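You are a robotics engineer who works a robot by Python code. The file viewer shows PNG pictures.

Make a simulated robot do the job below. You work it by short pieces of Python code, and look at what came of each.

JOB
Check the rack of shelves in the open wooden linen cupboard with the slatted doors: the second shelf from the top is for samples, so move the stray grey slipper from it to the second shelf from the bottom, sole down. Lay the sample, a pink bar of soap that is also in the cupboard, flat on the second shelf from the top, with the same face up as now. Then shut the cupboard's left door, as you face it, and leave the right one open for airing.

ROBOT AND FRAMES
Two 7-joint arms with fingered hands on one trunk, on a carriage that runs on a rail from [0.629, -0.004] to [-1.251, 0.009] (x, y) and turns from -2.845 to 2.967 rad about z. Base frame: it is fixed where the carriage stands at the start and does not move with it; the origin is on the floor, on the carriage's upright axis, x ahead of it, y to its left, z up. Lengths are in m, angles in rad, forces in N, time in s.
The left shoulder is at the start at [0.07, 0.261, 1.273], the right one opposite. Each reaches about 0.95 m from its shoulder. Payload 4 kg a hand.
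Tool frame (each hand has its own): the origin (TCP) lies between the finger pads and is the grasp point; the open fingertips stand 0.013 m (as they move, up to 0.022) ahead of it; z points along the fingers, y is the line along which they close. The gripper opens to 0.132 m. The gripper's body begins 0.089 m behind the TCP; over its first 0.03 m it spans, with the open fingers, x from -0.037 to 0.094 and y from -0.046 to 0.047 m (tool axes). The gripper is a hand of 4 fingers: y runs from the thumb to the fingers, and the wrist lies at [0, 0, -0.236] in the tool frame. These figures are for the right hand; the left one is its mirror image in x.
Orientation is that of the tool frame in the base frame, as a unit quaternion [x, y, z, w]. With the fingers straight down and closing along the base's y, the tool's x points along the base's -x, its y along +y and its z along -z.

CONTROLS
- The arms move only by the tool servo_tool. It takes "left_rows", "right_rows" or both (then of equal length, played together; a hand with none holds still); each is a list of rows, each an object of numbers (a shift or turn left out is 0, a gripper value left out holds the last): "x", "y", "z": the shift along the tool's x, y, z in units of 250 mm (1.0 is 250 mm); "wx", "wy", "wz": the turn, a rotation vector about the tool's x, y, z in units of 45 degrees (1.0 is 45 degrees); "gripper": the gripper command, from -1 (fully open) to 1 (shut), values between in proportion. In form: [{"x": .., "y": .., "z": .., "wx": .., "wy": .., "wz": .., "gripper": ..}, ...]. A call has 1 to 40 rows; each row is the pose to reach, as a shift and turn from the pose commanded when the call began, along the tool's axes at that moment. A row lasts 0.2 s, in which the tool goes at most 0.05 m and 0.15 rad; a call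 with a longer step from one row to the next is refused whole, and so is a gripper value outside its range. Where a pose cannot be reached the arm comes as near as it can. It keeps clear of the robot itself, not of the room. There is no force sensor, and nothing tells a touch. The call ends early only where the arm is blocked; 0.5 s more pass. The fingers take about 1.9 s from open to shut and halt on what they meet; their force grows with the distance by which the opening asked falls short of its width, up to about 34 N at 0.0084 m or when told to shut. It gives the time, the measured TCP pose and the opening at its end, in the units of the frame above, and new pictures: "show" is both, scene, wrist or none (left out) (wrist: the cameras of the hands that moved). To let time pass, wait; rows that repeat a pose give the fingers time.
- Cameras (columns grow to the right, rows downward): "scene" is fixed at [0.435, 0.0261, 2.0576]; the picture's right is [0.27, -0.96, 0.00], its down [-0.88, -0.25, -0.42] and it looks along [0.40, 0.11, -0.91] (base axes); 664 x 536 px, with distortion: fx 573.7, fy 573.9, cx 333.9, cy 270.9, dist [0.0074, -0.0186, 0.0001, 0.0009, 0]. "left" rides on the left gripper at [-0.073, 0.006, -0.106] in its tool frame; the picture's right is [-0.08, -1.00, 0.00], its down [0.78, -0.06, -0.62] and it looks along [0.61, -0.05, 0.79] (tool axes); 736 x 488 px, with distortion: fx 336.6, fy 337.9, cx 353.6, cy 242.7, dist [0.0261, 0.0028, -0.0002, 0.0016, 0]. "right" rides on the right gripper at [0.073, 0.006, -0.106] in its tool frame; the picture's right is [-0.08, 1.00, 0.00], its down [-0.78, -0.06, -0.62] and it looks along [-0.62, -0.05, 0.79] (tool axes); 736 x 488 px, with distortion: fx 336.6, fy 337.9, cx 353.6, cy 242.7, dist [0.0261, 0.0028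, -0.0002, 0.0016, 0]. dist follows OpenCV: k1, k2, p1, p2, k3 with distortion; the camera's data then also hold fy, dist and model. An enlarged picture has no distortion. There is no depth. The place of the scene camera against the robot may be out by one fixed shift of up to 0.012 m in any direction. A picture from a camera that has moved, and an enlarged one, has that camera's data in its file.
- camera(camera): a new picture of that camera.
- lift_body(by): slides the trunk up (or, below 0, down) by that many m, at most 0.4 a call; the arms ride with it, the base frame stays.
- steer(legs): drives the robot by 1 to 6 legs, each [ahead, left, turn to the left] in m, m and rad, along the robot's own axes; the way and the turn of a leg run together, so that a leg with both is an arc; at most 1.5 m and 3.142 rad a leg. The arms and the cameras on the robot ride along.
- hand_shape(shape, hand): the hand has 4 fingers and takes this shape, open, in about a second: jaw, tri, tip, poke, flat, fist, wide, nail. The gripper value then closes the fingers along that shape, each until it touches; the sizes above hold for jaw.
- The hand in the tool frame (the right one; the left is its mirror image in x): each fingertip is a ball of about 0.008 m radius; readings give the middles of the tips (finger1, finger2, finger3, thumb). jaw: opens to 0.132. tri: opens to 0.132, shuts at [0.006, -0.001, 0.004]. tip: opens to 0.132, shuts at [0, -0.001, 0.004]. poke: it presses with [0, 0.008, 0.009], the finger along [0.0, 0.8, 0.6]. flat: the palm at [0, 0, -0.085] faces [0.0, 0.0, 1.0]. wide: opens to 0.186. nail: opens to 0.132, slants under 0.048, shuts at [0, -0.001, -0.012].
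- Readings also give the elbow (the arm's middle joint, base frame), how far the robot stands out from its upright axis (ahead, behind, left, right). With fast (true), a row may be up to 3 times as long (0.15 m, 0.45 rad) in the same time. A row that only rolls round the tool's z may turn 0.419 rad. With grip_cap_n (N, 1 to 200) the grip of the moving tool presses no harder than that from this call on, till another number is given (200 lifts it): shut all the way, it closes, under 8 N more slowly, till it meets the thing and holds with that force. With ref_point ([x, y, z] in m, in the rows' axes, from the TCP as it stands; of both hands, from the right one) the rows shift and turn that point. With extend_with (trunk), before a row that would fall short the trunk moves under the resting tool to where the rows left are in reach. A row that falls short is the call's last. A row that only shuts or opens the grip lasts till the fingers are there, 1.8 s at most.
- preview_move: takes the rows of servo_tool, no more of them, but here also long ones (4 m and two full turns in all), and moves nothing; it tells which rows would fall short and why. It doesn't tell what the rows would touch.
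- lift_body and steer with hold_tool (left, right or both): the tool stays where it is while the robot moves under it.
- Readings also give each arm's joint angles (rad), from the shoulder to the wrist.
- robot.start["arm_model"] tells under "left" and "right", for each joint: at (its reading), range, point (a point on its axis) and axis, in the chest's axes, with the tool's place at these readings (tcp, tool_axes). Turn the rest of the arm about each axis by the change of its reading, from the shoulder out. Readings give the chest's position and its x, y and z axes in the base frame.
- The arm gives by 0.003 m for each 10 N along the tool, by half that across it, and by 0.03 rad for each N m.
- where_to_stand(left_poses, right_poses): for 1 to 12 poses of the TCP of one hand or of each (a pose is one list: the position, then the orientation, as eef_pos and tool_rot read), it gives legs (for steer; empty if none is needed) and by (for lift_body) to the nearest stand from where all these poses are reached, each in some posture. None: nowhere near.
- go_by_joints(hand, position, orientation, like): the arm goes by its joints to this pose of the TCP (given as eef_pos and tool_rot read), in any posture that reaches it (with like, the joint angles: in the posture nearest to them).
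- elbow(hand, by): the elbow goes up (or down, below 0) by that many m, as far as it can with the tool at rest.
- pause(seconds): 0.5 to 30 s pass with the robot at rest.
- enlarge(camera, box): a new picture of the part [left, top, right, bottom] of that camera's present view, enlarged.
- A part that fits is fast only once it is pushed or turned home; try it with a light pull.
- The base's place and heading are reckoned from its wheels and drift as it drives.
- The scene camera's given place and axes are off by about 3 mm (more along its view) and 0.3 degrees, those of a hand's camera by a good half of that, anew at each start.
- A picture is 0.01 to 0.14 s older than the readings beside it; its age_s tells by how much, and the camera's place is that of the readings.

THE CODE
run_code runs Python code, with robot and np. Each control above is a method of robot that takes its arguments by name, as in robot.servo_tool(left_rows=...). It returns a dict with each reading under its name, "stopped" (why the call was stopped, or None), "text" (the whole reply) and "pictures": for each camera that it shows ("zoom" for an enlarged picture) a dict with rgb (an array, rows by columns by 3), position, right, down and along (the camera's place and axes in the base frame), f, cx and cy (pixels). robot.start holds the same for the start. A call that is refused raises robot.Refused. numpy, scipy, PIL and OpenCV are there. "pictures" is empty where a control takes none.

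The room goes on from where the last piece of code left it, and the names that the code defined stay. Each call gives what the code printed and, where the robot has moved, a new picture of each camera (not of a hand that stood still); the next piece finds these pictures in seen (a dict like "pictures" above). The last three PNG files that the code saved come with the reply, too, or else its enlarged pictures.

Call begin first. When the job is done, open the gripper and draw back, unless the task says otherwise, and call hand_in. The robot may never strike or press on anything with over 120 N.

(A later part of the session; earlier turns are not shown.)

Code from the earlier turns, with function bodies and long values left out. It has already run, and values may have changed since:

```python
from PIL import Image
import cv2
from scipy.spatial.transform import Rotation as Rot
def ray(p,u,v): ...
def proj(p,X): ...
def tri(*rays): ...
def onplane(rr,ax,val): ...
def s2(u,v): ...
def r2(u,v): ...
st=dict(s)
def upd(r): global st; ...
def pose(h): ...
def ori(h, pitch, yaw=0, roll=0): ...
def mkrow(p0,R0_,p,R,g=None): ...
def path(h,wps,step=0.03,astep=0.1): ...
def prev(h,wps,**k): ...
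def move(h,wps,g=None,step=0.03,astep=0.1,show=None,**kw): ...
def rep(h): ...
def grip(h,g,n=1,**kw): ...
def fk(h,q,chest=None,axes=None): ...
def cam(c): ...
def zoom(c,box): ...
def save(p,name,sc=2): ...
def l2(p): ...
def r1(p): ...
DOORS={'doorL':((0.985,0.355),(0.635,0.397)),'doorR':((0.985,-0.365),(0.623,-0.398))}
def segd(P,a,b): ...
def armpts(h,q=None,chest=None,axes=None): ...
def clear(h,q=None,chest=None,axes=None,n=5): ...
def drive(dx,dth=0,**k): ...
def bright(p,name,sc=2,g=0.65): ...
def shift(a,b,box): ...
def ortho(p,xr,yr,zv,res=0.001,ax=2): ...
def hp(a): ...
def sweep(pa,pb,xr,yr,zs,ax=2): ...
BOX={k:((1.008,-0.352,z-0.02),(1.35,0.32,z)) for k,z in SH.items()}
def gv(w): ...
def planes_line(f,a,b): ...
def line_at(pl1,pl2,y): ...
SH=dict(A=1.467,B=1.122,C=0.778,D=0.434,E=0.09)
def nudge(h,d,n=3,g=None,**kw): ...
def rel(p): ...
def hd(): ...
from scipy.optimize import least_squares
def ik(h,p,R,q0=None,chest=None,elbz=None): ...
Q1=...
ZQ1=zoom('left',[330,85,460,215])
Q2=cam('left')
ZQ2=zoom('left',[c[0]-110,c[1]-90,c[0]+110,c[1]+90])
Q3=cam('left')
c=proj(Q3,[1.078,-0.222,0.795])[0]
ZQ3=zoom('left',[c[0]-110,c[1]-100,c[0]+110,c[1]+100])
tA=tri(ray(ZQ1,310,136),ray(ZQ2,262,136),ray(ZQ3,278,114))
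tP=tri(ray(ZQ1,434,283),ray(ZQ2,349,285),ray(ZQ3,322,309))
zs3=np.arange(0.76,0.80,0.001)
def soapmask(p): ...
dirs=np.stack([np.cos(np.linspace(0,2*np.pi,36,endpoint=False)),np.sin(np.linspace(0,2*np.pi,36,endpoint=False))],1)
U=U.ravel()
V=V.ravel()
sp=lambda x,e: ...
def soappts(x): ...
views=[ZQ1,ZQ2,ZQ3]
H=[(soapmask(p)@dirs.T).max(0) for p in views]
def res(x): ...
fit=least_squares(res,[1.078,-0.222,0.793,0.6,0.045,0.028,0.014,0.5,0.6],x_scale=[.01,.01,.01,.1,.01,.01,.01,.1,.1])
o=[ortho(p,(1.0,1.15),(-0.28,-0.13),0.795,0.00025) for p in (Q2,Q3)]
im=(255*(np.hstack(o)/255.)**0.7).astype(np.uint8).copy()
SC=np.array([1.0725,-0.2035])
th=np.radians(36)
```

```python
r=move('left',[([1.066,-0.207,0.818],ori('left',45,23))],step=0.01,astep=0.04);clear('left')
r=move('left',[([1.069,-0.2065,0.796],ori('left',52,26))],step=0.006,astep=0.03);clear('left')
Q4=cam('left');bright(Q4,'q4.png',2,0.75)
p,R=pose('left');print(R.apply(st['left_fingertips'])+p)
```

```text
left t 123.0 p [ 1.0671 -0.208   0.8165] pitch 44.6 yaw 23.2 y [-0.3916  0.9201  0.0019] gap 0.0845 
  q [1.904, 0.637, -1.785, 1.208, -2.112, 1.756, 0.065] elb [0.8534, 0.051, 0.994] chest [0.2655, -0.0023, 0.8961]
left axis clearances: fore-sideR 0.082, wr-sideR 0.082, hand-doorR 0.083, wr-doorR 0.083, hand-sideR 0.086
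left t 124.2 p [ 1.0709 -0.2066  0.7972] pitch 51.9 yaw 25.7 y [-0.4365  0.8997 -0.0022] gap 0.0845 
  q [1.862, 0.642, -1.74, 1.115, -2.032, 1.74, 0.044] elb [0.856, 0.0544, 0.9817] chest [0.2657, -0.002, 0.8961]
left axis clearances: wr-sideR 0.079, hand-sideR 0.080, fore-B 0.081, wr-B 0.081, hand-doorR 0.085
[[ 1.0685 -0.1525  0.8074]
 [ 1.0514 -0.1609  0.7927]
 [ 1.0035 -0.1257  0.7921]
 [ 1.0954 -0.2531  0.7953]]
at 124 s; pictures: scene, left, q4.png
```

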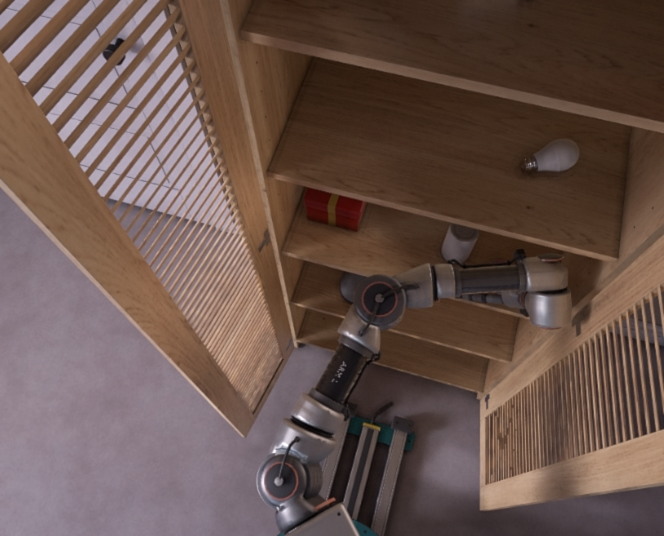

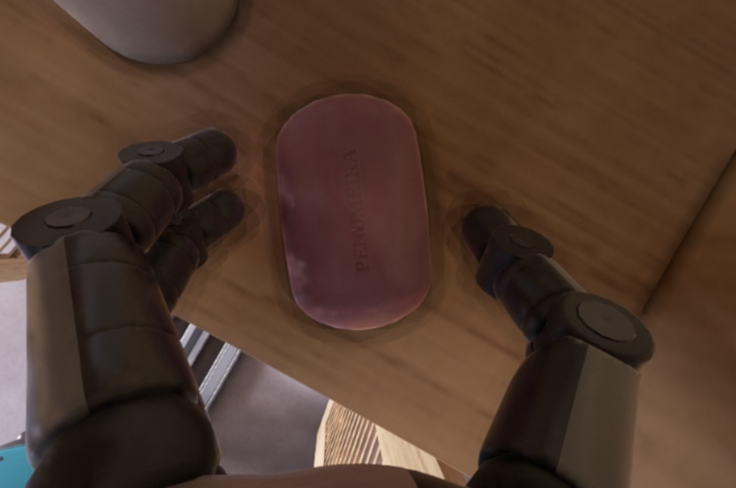

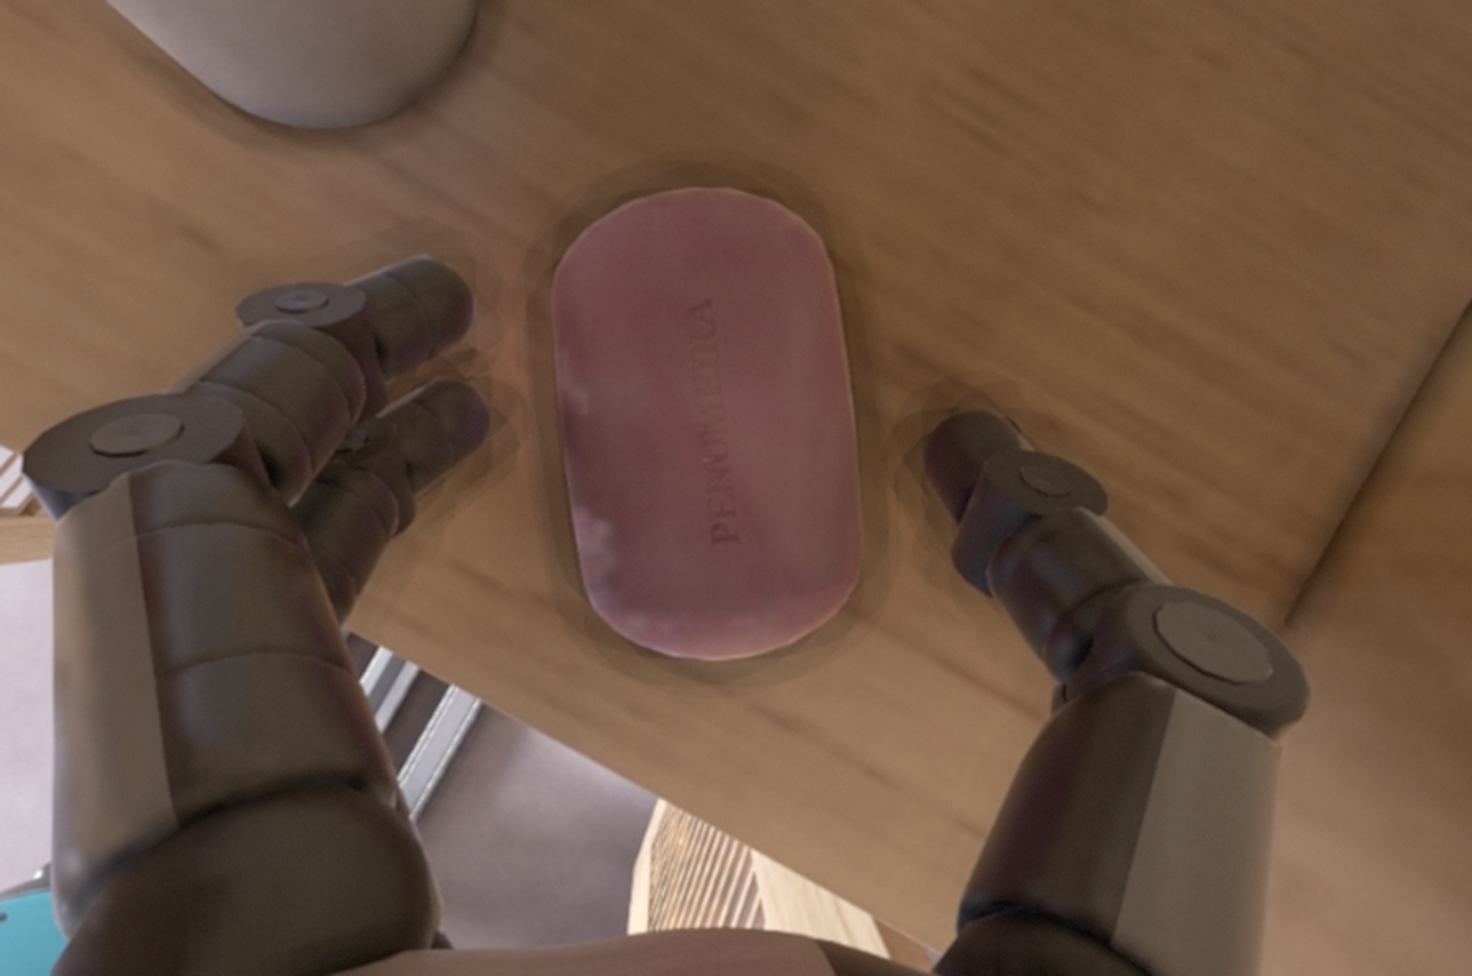

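```python
nudge('left',[0,0,-0.003],n=2)
grip('left',1,grip_cap_n=7)
grip('left',1,n=3)
Q5=cam('left');bright(Q5,'q5.png',1.4,0.75);rep('left');GS=pose('left')
nudge('left',[-0.004,0,0.010],n=3);print(st['left_fingertips']);clear('left')
Q6=cam('left');bright(Q6,'q6.png',1.4,0.75)
```

```text
left t 124.9 p [ 1.0686 -0.2062  0.7934] pitch 52.0 yaw 25.9 y [-0.4352  0.9003  0.0008] gap 0.0845 
  q [1.857, 0.646, -1.742, 1.124, -2.033, 1.737, 0.051] elb [0.8559, 0.0539, 0.9792] chest [0.2655, -0.0022, 0.896]
gap 0.0514 [[-0.0232, 0.0302, 0.0045], [0.0007, 0.0319, 0.0042], [0.0232, 0.0953, -0.0066], [0.0002, -0.0369, 0.0029]]
gap 0.0503 [[-0.0232, 0.0302, 0.0045], [-0.0005, 0.0325, 0.0063], [0.023, 0.0907, -0.0042], [0.0002, -0.0369, 0.0029]]
left t 128.0 p [ 1.0695 -0.2065  0.7954] pitch 52.1 yaw 26.2 y [-0.4348  0.9005  0.0056] gap 0.0503 
  q [1.859, 0.642, -1.742, 1.115, -2.03, 1.744, 0.042] elb [0.8565, 0.0546, 0.9821] chest [0.2652, -0.0021, 0.8961]
left t 128.9 p [ 1.0661 -0.2068  0.8039] pitch 52.1 yaw 25.7 y [-0.4346  0.9006 -0.001 ] gap 0.0503 
  q [1.873, 0.644, -1.737, 1.129, -2.028, 1.754, 0.047] elb [0.8561, 0.053, 0.9848] chest [0.2655, -0.0022, 0.896]
[[-0.0226, 0.0292, 0.0052], [0.0002, 0.0318, 0.0051], [0.0237, 0.0792, 0.0028], [0.0002, -0.0369, 0.0029]]
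left axis clearances: fore-B 0.075, wr-B 0.075, wr-sideR 0.081, hand-sideR 0.082, hand-doorR 0.086
at 129 s; pictures: scene, left, q5.png, q6.png
```

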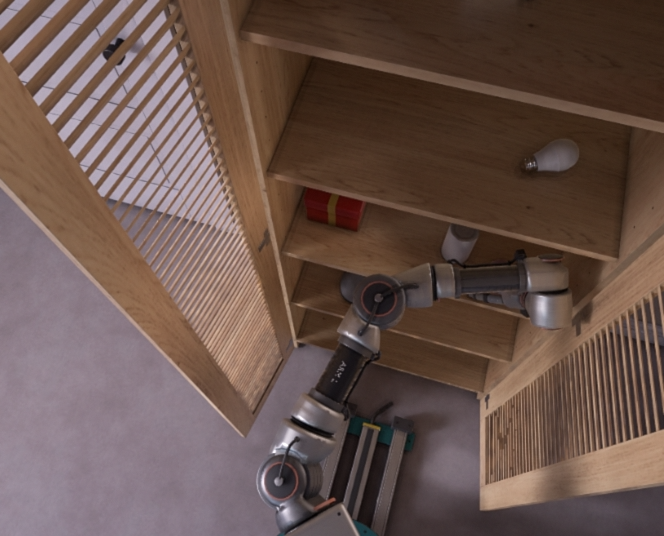

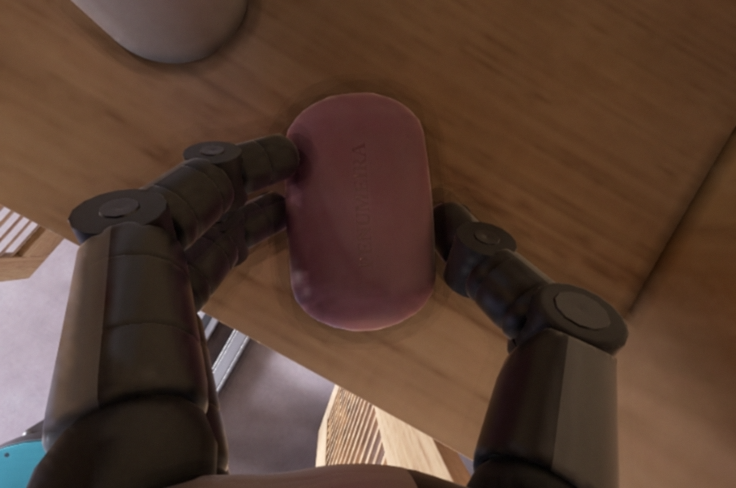

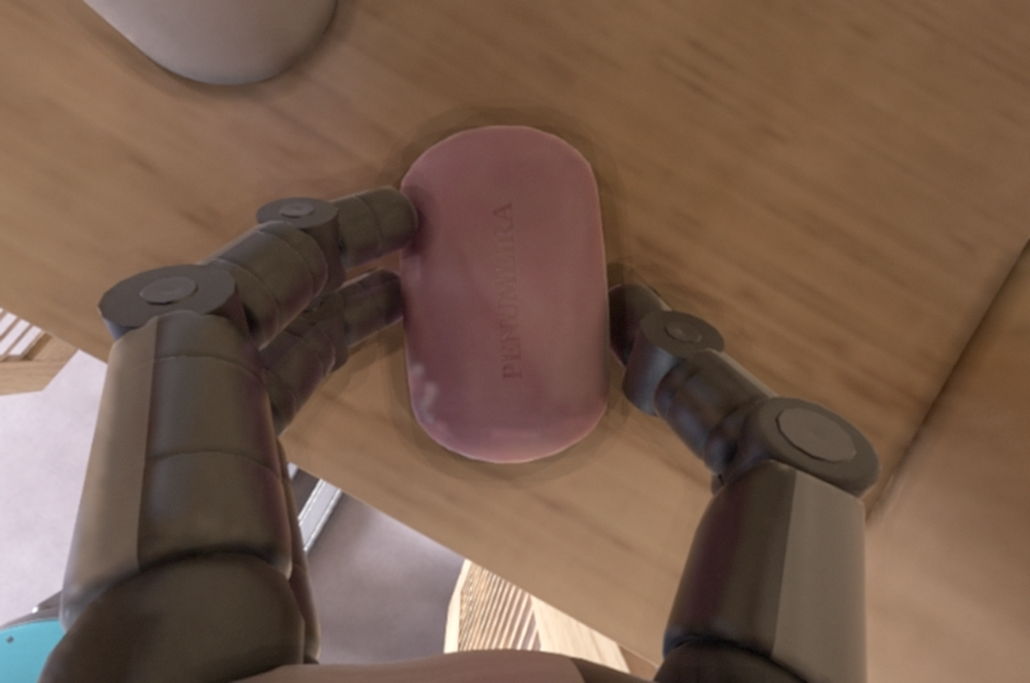

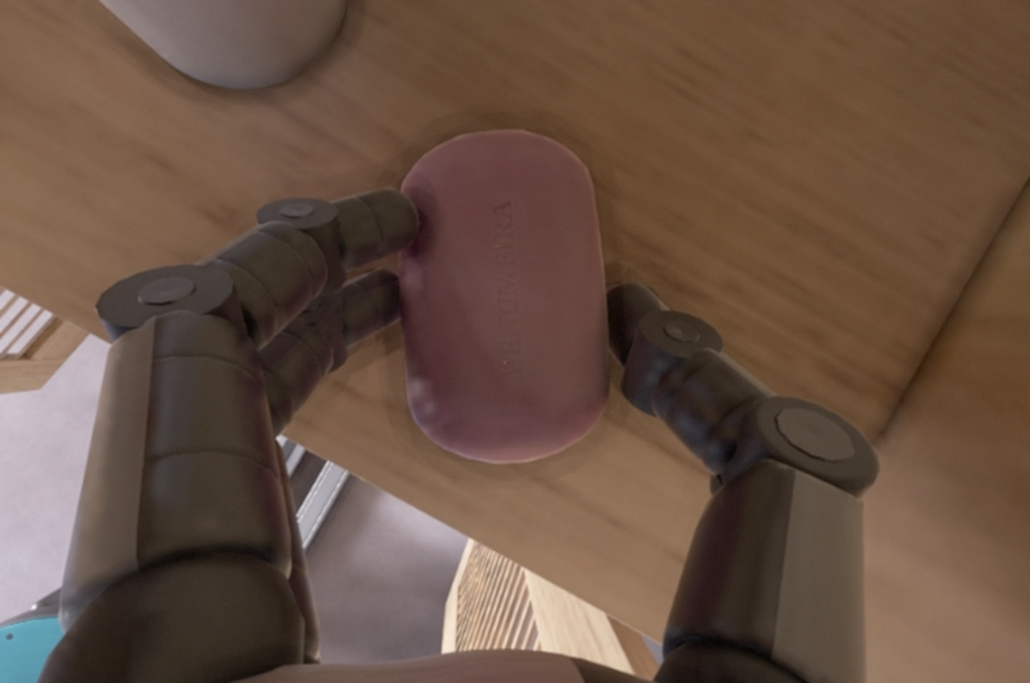

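```python
nudge('left',[-0.015,0.002,0.006],n=3);print(st['left_fingertips']);clear('left')
for i in range(3):
    upd(robot.pause(seconds=1.0));print(st['left_finger_gap'],st['left_fingertips'])
Q7=cam('left');bright(Q7,'q7.png',1.4,0.75)
```

```text
left t 129.8 p [ 1.0495 -0.2057  0.8108] pitch 52.0 yaw 25.3 y [-0.4333  0.9012 -0.0051] gap 0.0503 
  q [1.888, 0.654, -1.733, 1.187, -2.018, 1.789, 0.082] elb [0.8571, 0.0594, 0.9902] chest [0.2655, -0.0021, 0.8961]
[[-0.0226, 0.0292, 0.0052], [0.0002, 0.0318, 0.0051], [0.0227, 0.0776, 0.0044], [0.0002, -0.0369, 0.0029]]
left axis clearances: fore-B 0.074, wr-B 0.074, wr-sideR 0.087, hand-doorR 0.089, wr-doorR 0.089
0.0503 [[-0.0226, 0.0292, 0.0052], [0.0002, 0.0318, 0.0051], [0.0227, 0.0776, 0.0044], [0.0002, -0.0369, 0.0029]]
0.0503 [[-0.0226, 0.0292, 0.0052], [0.0002, 0.0318, 0.0051], [0.0227, 0.0776, 0.0044], [0.0002, -0.0369, 0.0029]]
0.0503 [[-0.0226, 0.0292, 0.0052], [0.0002, 0.0318, 0.0051], [0.0227, 0.0776, 0.0044], [0.0002, -0.0369, 0.0029]]
at 133 s; pictures: scene, left, q7.png
```

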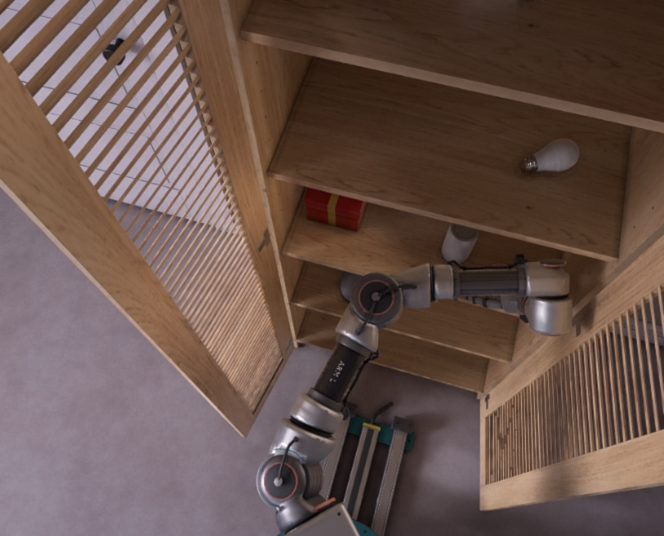

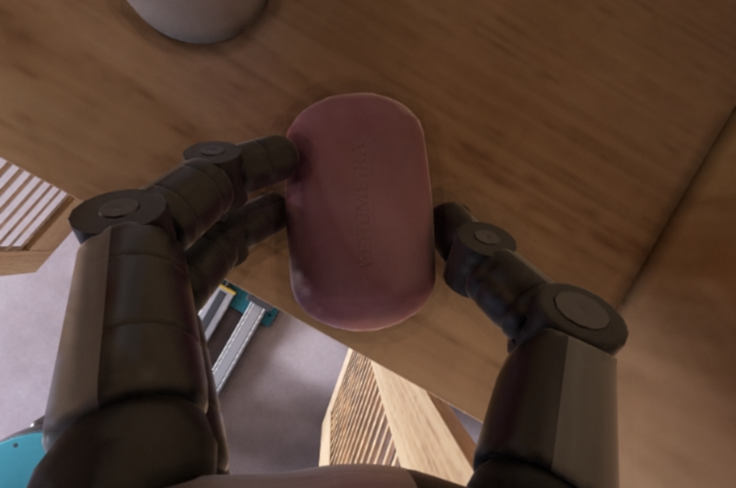

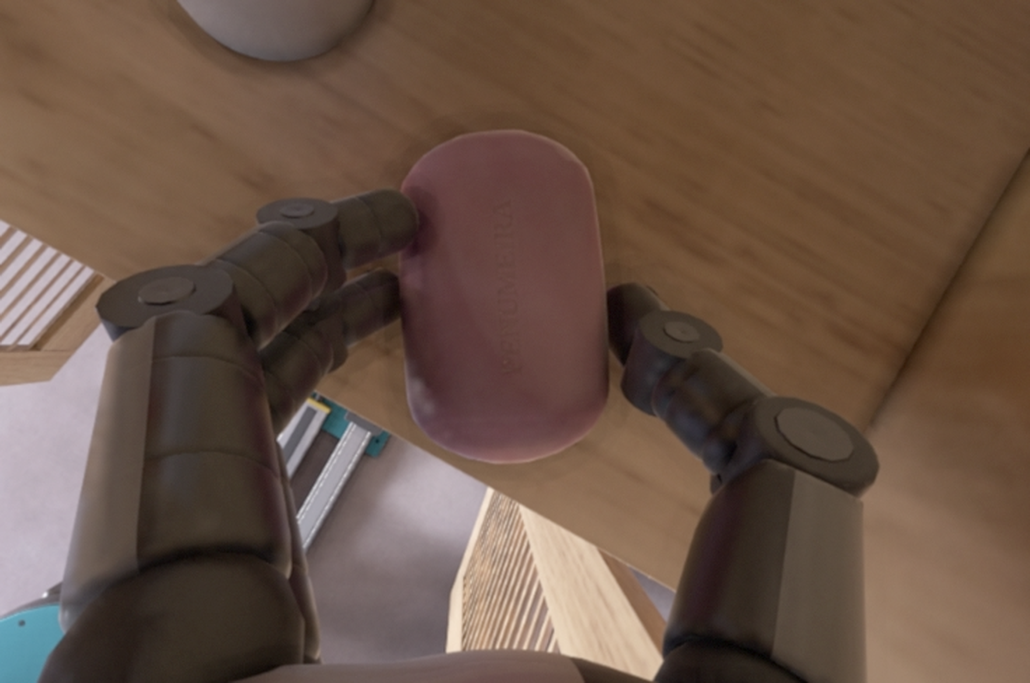

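```python
RS=ori('left',52,15)
r=move('left',[([1.0,-0.18,0.816],RS)],step=0.012,astep=0.04);clear('left')
r=drive(-0.125);rep('left');clear('left');clear('right')
print([round(clear('left',chest=np.array(st['chest position'])+[0,0,dz],n=2),3) for dz in (0.1,0.2,0.3,0.36)])
Q8=cam('left')
```

```text
left t 134.3 p [ 1.0016 -0.1791  0.8151] pitch 52.0 yaw 15.2 y [-0.2639  0.9646 -0.0008] gap 0.0501 
  q [1.937, 0.806, -1.717, 1.531, -1.991, 1.801, 0.087] elb [0.8607, 0.1165, 0.991] chest [0.2657, -0.0022, 0.896]
left axis clearances: fore-B 0.108, wr-B 0.108, hand-C 0.131, elb2-B 0.135, hand-doorR 0.147
base [0.1396, 0.0008, -0.791] [0.1402, -0.0012, 0.8958]
{}
left t 136.2 p [ 0.874  -0.1777  0.8172] pitch 52.0 yaw 14.8 y [-0.2608  0.9654 -0.0039] gap 0.0501 
  q [1.937, 0.805, -1.717, 1.529, -1.991, 1.801, 0.087] elb [0.7324, 0.1151, 0.9922] chest [0.1402, -0.0012, 0.8958]
left axis clearances: hand-doorR 0.160, wr-doorR 0.160, fore-doorR 0.163, hand-C 0.217, hand-sideR 0.219
right axis clearances: hand-doorR 0.437, wr-doorR 0.450, fore-doorR 0.451, upper-doorR 0.629, elb2-doorR 0.675
left axis clearances: hand-doorR 0.160, wr-doorR 0.160
left axis clearances: hand-doorR 0.160, wr-doorR 0.160
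left axis clearances: hand-doorR 0.160, wr-doorR 0.160
left axis clearances: hand-doorR 0.160, wr-doorR 0.160
[np.float64(0.16), np.float64(0.16), np.float64(0.16), np.float64(0.16)]
at 136 s; pictures: scene, right, left
```

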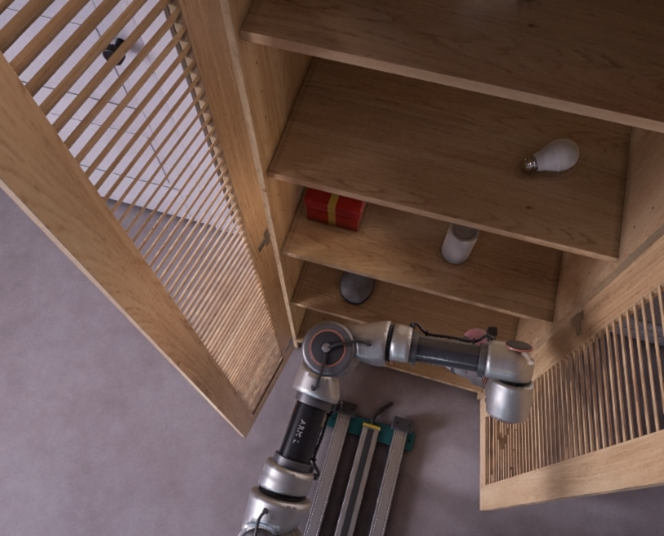

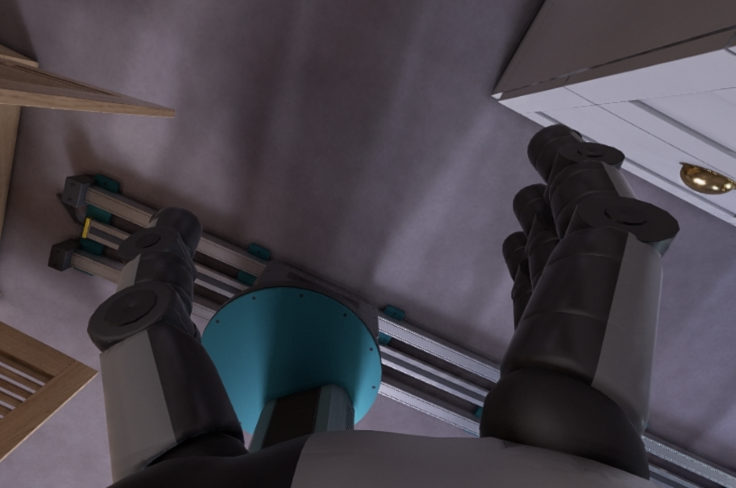

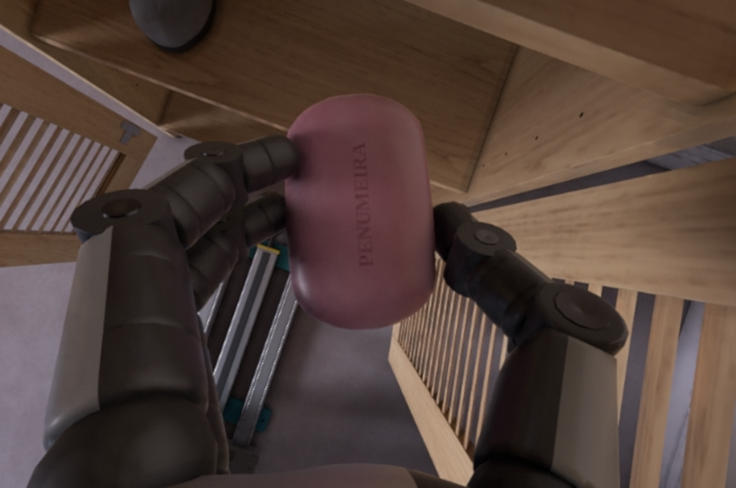

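```python
upd(robot.lift_body(by=0.35));rep('left')
for p in ([0.97,-0.10,1.165],[1.05,-0.04,1.16],[1.09,-0.02,1.155],[1.09,-0.02,1.14]):
    q,e=ik('left',np.array(p),RS,elbz=1.33);print(p,q,round(e,3),fk('left',q)[0][3]);clear('left',q,n=4)
r=move('left',[([0.98,-0.10,1.165],RS)],step=0.015);clear('left')
Q9=cam('left');bright(Q9,'q9.png',1.4,0.75)
```

```text
left t 140.9 p [ 0.8737 -0.1789  1.1664] pitch 52.0 yaw 14.8 y [-0.2608  0.9654 -0.0039] gap 0.0501 
  q [1.937, 0.805, -1.717, 1.527, -1.991, 1.801, 0.086] elb [0.735, 0.1153, 1.3402] chest [0.1391, -0.002, 1.2435]
[0.97, -0.1, 1.165] [ 1.9774  0.979  -1.7781  1.4114 -2.0324  1.6473 -0.1716] 0.0 [0.7349 0.1806 1.3298]
left axis clearances: fore-A 0.136, wr-A 0.136, hand-B 0.150, elbow-doorL 0.173
[1.05, -0.04, 1.16] [ 2.0237  1.0343 -1.8941  1.201  -1.9999  1.4654 -0.3841] 0.0 [0.7313 0.2027 1.329 ]
left axis clearances: fore-A 0.082, wr-A 0.082, hand-B 0.117, hand-A 0.136
[1.09, -0.02, 1.155] [ 2.0138  1.0122 -1.9393  1.0386 -1.957   1.3666 -0.4951] 0.0 [0.733  0.1945 1.3285]
left axis clearances: fore-A 0.074, wr-A 0.074, hand-B 0.112, hand-A 0.118
[1.09, -0.02, 1.14] [ 2.0204  1.0114 -1.9987  1.0494 -1.9327  1.3286 -0.4686] 0.0 [0.733  0.1947 1.3281]
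left axis clearances: fore-A 0.088, wr-A 0.088, hand-B 0.097, hand-A 0.132
left t 143.1 p [ 0.9784 -0.0971  1.1632] pitch 52.0 yaw 14.8 y [-0.2608  0.9654 -0.0039] gap 0.0501 
  q [1.934, 0.981, -1.721, 1.381, -2.063, 1.653, -0.201] elb [0.7377, 0.1789, 1.3226] chest [0.1393, -0.0015, 1.2435]
left axis clearances: fore-A 0.129, wr-A 0.129, hand-B 0.143, elbow-doorL 0.174, upper-doorL 0.174
at 143 s; pictures: scene, right, left, q9.png
```

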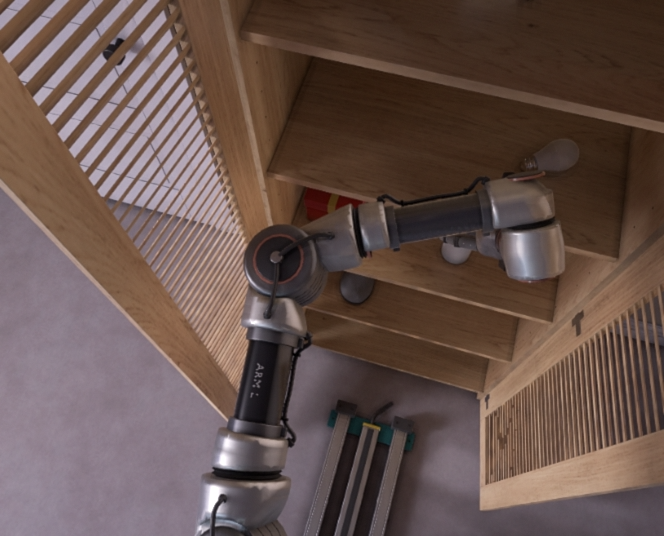

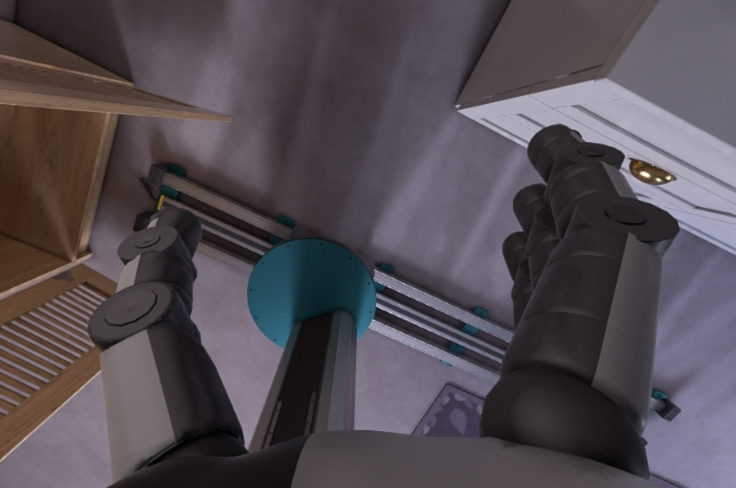

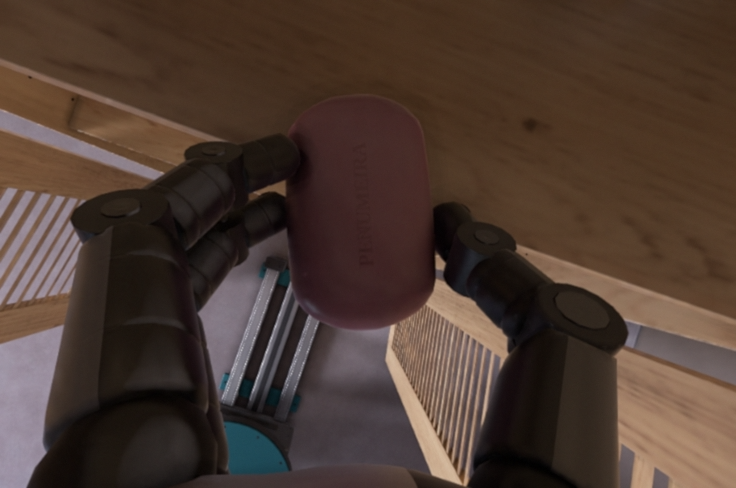

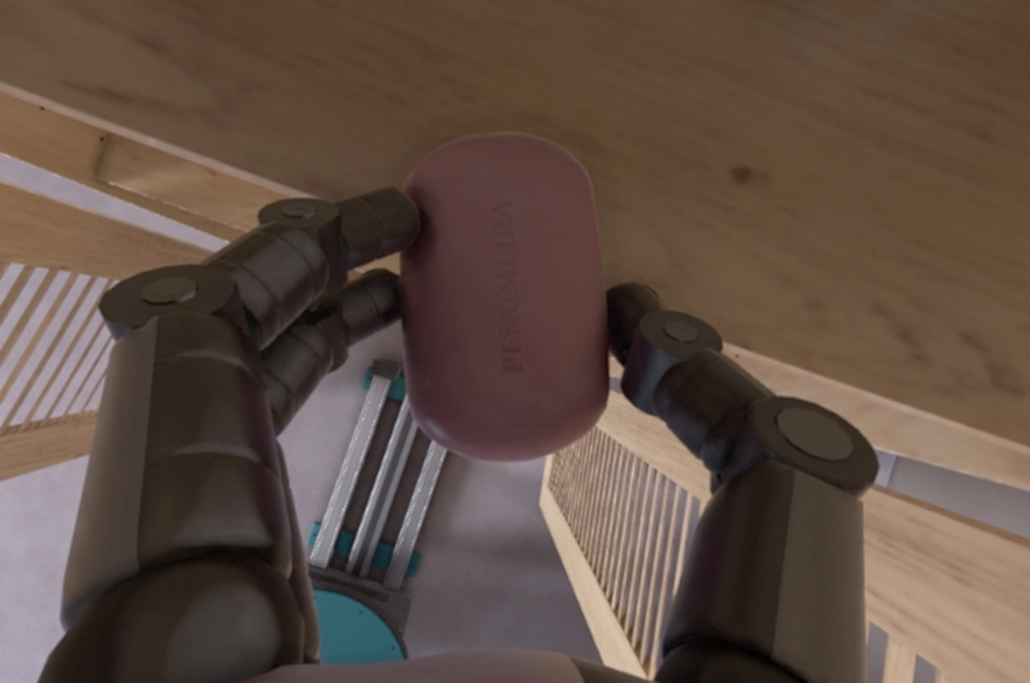

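```python
r=move('left',[([1.035,-0.06,1.160],RS)],step=0.012);Q10=cam('left')
r=move('left',[([1.09,-0.02,1.156],RS)],step=0.012);clear('left');Q11=cam('left')
zs4=np.arange(1.105,1.14,0.001)
print(sweep(Q9,Q10,(1.07,1.11),(-0.24,-0.15),zs4),sweep(Q10,Q11,(1.125,1.165),(-0.13,-0.07),zs4))
Image.fromarray(np.hstack([(255*(p['rgb']/255.)**0.7).astype(np.uint8) for p in (Q10,Q11)])).save('q.png')
```

```text
left t 144.7 p [ 1.0367 -0.0601  1.1594] pitch 51.7 yaw 15.5 y [-0.2584  0.966   0.0069] gap 0.05 
  q [1.936, 1.012, -1.749, 1.227, -2.07, 1.541, -0.361] elb [0.7366, 0.19, 1.3163] chest [0.1391, -0.0016, 1.2431]
left t 146.4 p [ 1.0898 -0.0206  1.1577] pitch 52.4 yaw 14.8 y [-0.2588  0.9659 -0.0024] gap 0.05 
  q [1.904, 1.028, -1.724, 1.038, -2.058, 1.436, -0.529] elb [0.7371, 0.1946, 1.3093] chest [0.1391, -0.0018, 1.2431]
left axis clearances: fore-A 0.072, wr-A 0.072, hand-B 0.114, hand-A 0.115, elbow-doorL 0.160
(np.float64(1.117), 0.96) (np.float64(1.114), 0.76)
at 146 s; pictures: scene, left, q.png
```

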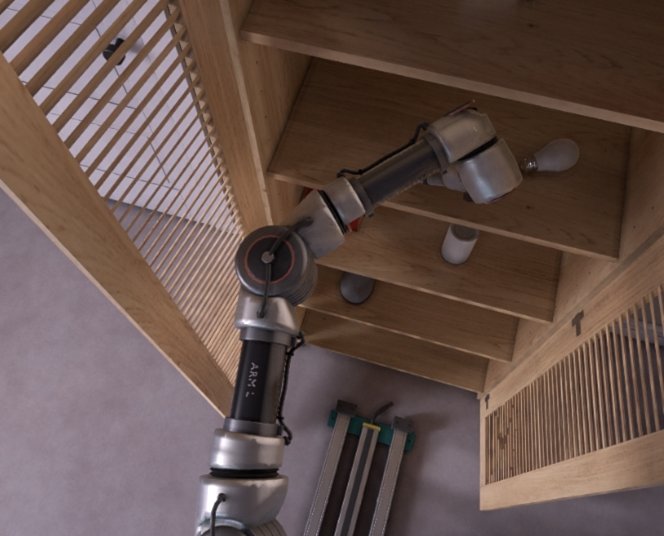

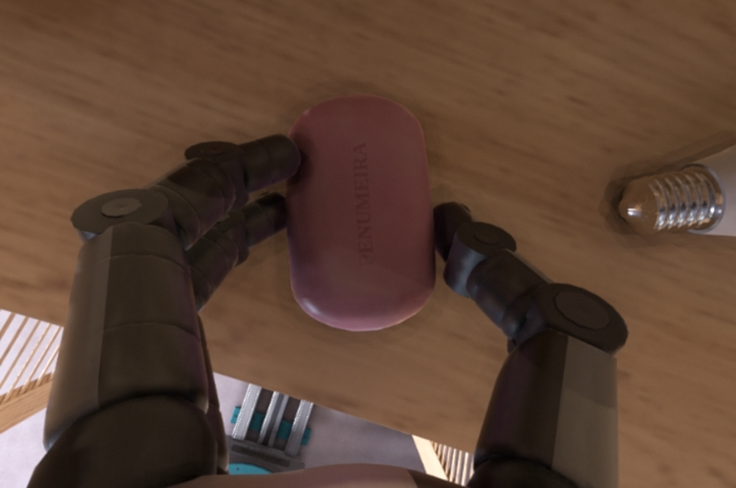

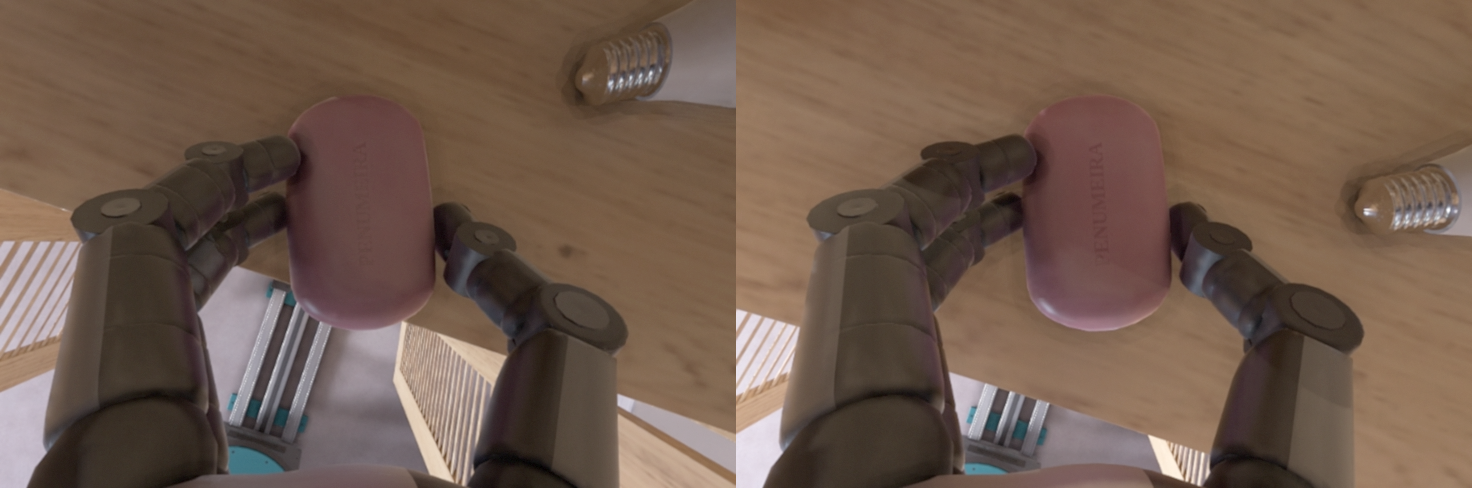

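```python
nudge('left',[0.002,0,-0.010],n=3)
grip('left',gv(0.042),n=4)
upd(robot.pause(seconds=1.0));print(st['left_finger_gap'],st['left_fingertips']);rep('left')
Q12=cam('left');bright(Q12,'q12.png',1.4,0.7)
```

```text
left t 147.3 p [ 1.0918 -0.0221  1.1475] pitch 52.3 yaw 15.0 y [-0.2597  0.9657 -0.0006] gap 0.05 
  q [1.887, 1.028, -1.726, 1.035, -2.059, 1.417, -0.522] elb [0.7391, 0.1938, 1.3086] chest [0.1391, -0.0018, 1.2431]
gap 0.05 [[-0.0226, 0.0292, 0.0052], [0.0002, 0.0318, 0.0051], [0.0235, 0.077, 0.004], [0.0002, -0.0369, 0.0029]]
0.05 [[-0.0226, 0.0292, 0.0052], [0.0002, 0.0318, 0.0051], [0.0235, 0.077, 0.004], [0.0002, -0.0369, 0.0029]]
left t 149.3 p [ 1.0916 -0.0221  1.1478] pitch 52.3 yaw 15.0 y [-0.2597  0.9657 -0.0006] gap 0.05 
  q [1.887, 1.028, -1.726, 1.035, -2.059, 1.419, -0.522] elb [0.7391, 0.1938, 1.3086] chest [0.139, -0.0018, 1.2431]
at 149 s; pictures: scene, left, q12.png
```

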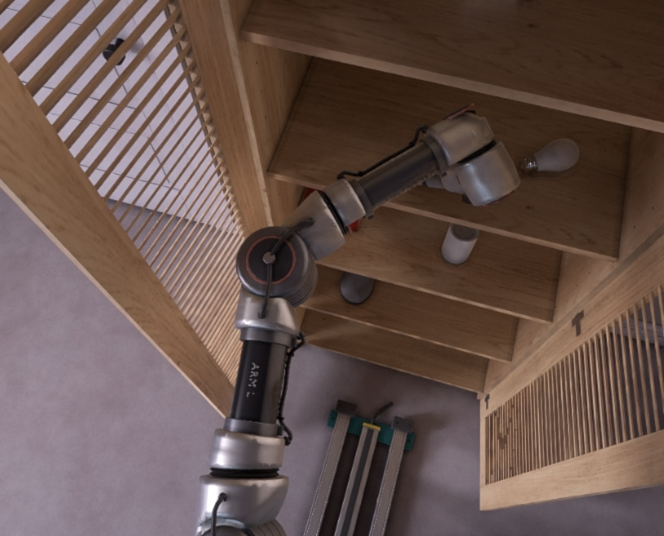

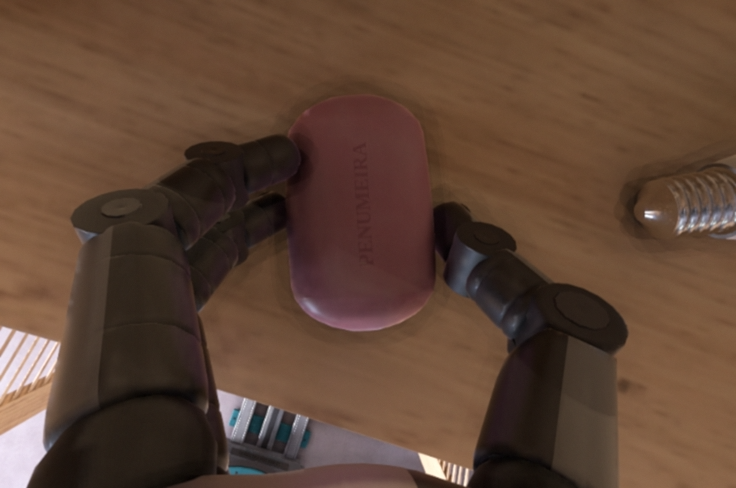

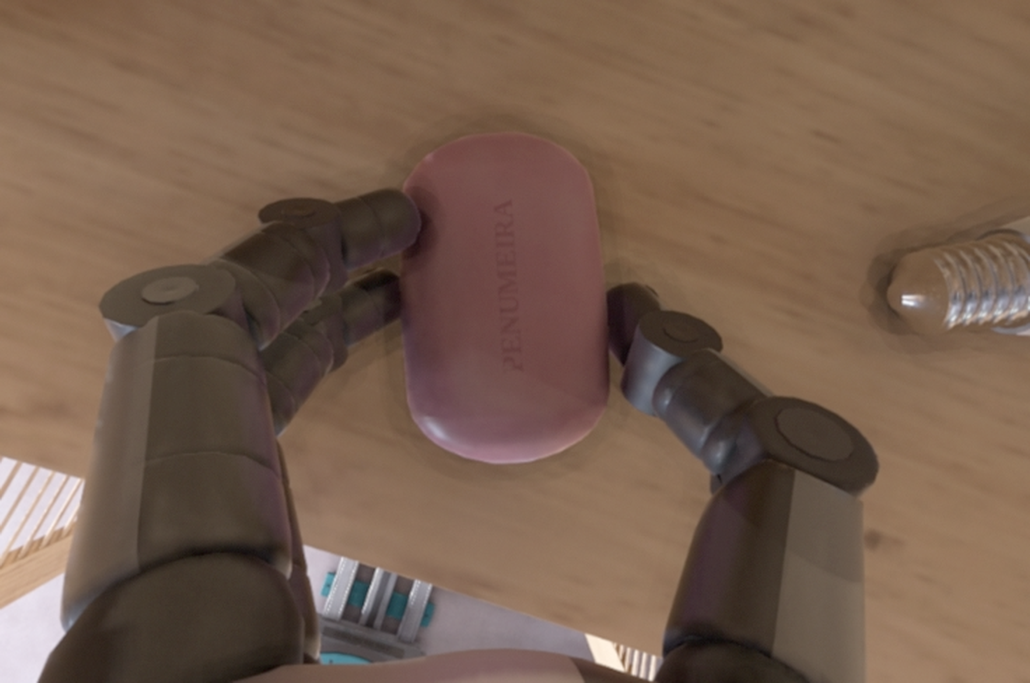

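```python
ax=np.array([np.cos(np.radians(15)),np.sin(np.radians(15)),0])
RT=Rot.from_rotvec(ax*np.radians(5))*RS
r=move('left',[([1.092,-0.021,1.143],RT)],step=0.003,astep=0.03)
p,R=pose('left');print(R.apply(st['left_fingertips'])+p)
Q13=cam('left');print(shift(Q12,Q13,(325,85,400,115)),shift(Q12,Q13,(325,305,400,340)),shift(Q12,Q13,(345,135,380,275)))
nudge('left',[0,0,-0.004],n=2)
p,R=pose('left');print(R.apply(st['left_fingertips'])+p)
Q14=cam('left');print(shift(Q12,Q14,(325,85,400,115)),shift(Q12,Q14,(325,305,400,340)),shift(Q12,Q14,(345,135,380,275)))
bright(Q14,'q14.png',1.4,0.7)
```

```text
left t 150.4 p [ 1.0924 -0.0207  1.1419] pitch 51.6 yaw 21.3 y [-0.2543  0.963   0.0896] gap 0.05 
  q [1.881, 0.986, -1.749, 0.997, -2.084, 1.459, -0.559] elb [0.739, 0.1779, 1.3072] chest [0.1391, -0.0018, 1.2431]
[[ 1.1055  0.0119  1.1543]
 [ 1.0871  0.011   1.1406]
 [ 1.0569  0.0509  1.1312]
 [ 1.1033 -0.0556  1.1362]]
(0.709, array([-0.0525,  0.0507], dtype=float32)) (0.99, array([-0.5631, -0.1234], dtype=float32)) (0.966, array([-0.0102, -0.0588], dtype=float32))
left t 151.0 p [ 1.0917 -0.0209  1.1392] pitch 51.6 yaw 21.4 y [-0.2561  0.9625  0.0889] gap 0.05 
  q [1.874, 0.988, -1.751, 1.0, -2.086, 1.452, -0.553] elb [0.7407, 0.1767, 1.3078] chest [0.139, -0.0017, 1.2431]
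[[ 1.1047  0.0118  1.1516]
 [ 1.0864  0.0108  1.1379]
 [ 1.0561  0.0506  1.1285]
 [ 1.1027 -0.0558  1.1335]]
(0.497, array([-0.7462, -0.5306], dtype=float32)) (0.975, array([-0.6868, -0.1954], dtype=float32)) (0.955, array([-0.076 ,  0.5049], dtype=float32))
at 151 s; pictures: scene, left, q14.png
```

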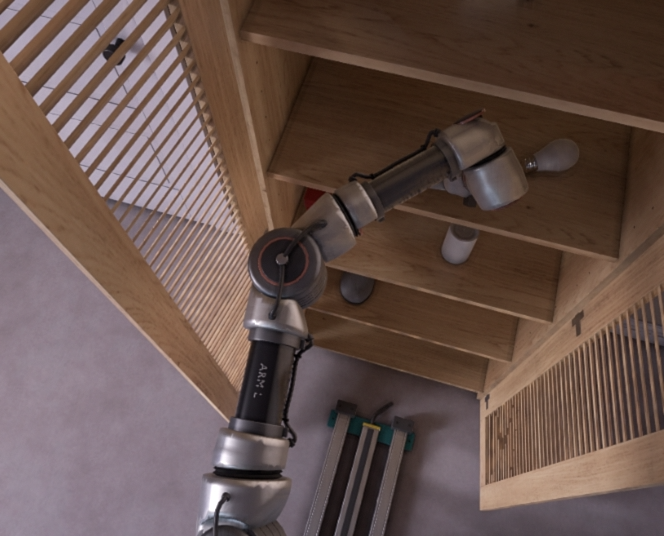

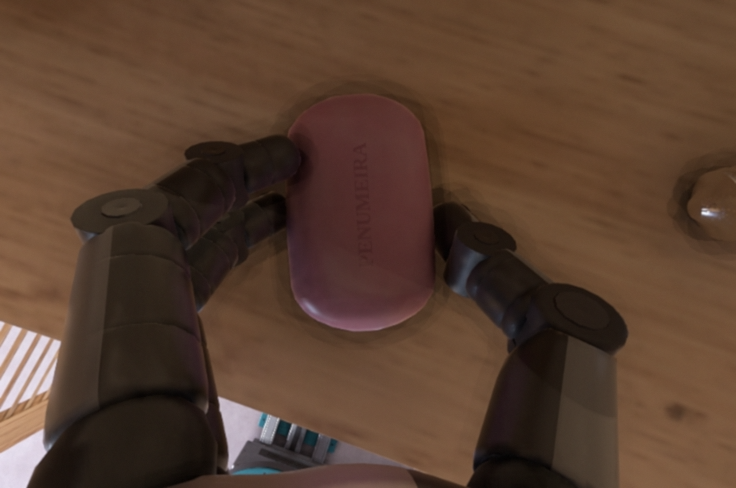

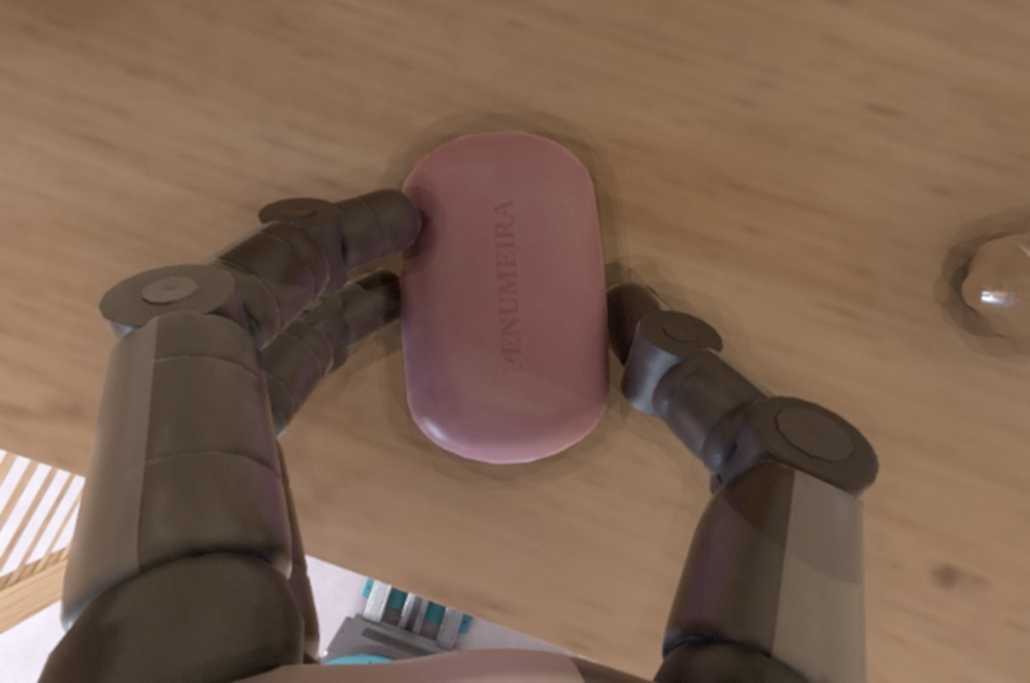

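```python
r=upd(robot.servo_tool(left_rows=[dict(gripper=float(gv(w))) for w in (0.056,0.068,0.082)]));print(st['left_finger_gap'],st['left_fingertips'])
Q15=cam('left');bright(Q15,'q15.png',1.4,0.7)
r=move('left',[([1.085,-0.023,1.158],ori('left',47,20)),([1.04,-0.04,1.19],ori('left',38,17)),([0.96,-0.09,1.23],ori('left',20,10))],step=0.012,astep=0.05);clear('left')
Q16=cam('left');bright(Q16,'q16.png',2,0.7)
```

```text
0.0787 [[-0.0231, 0.0481, 0.0051], [-0.0004, 0.0497, 0.0051], [0.0234, 0.1021, -0.0122], [0.0001, -0.0498, 0.0032]]
left t 157.0 p [ 0.9604 -0.0902  1.229 ] pitch 20.1 yaw 9.8 y [-0.1702  0.9854  0.0001] gap 0.0788 
  q [2.035, 1.033, -1.833, 1.82, -2.538, 1.752, -0.021] elb [0.7286, 0.2024, 1.3354] chest [0.1388, -0.0011, 1.2468]
left axis clearances: elbow-doorL 0.151, upper-doorL 0.151, elb2-doorL 0.180, hand-B 0.192, hand-A 0.227
at 157 s; pictures: scene, left, q15.png, q16.png
```

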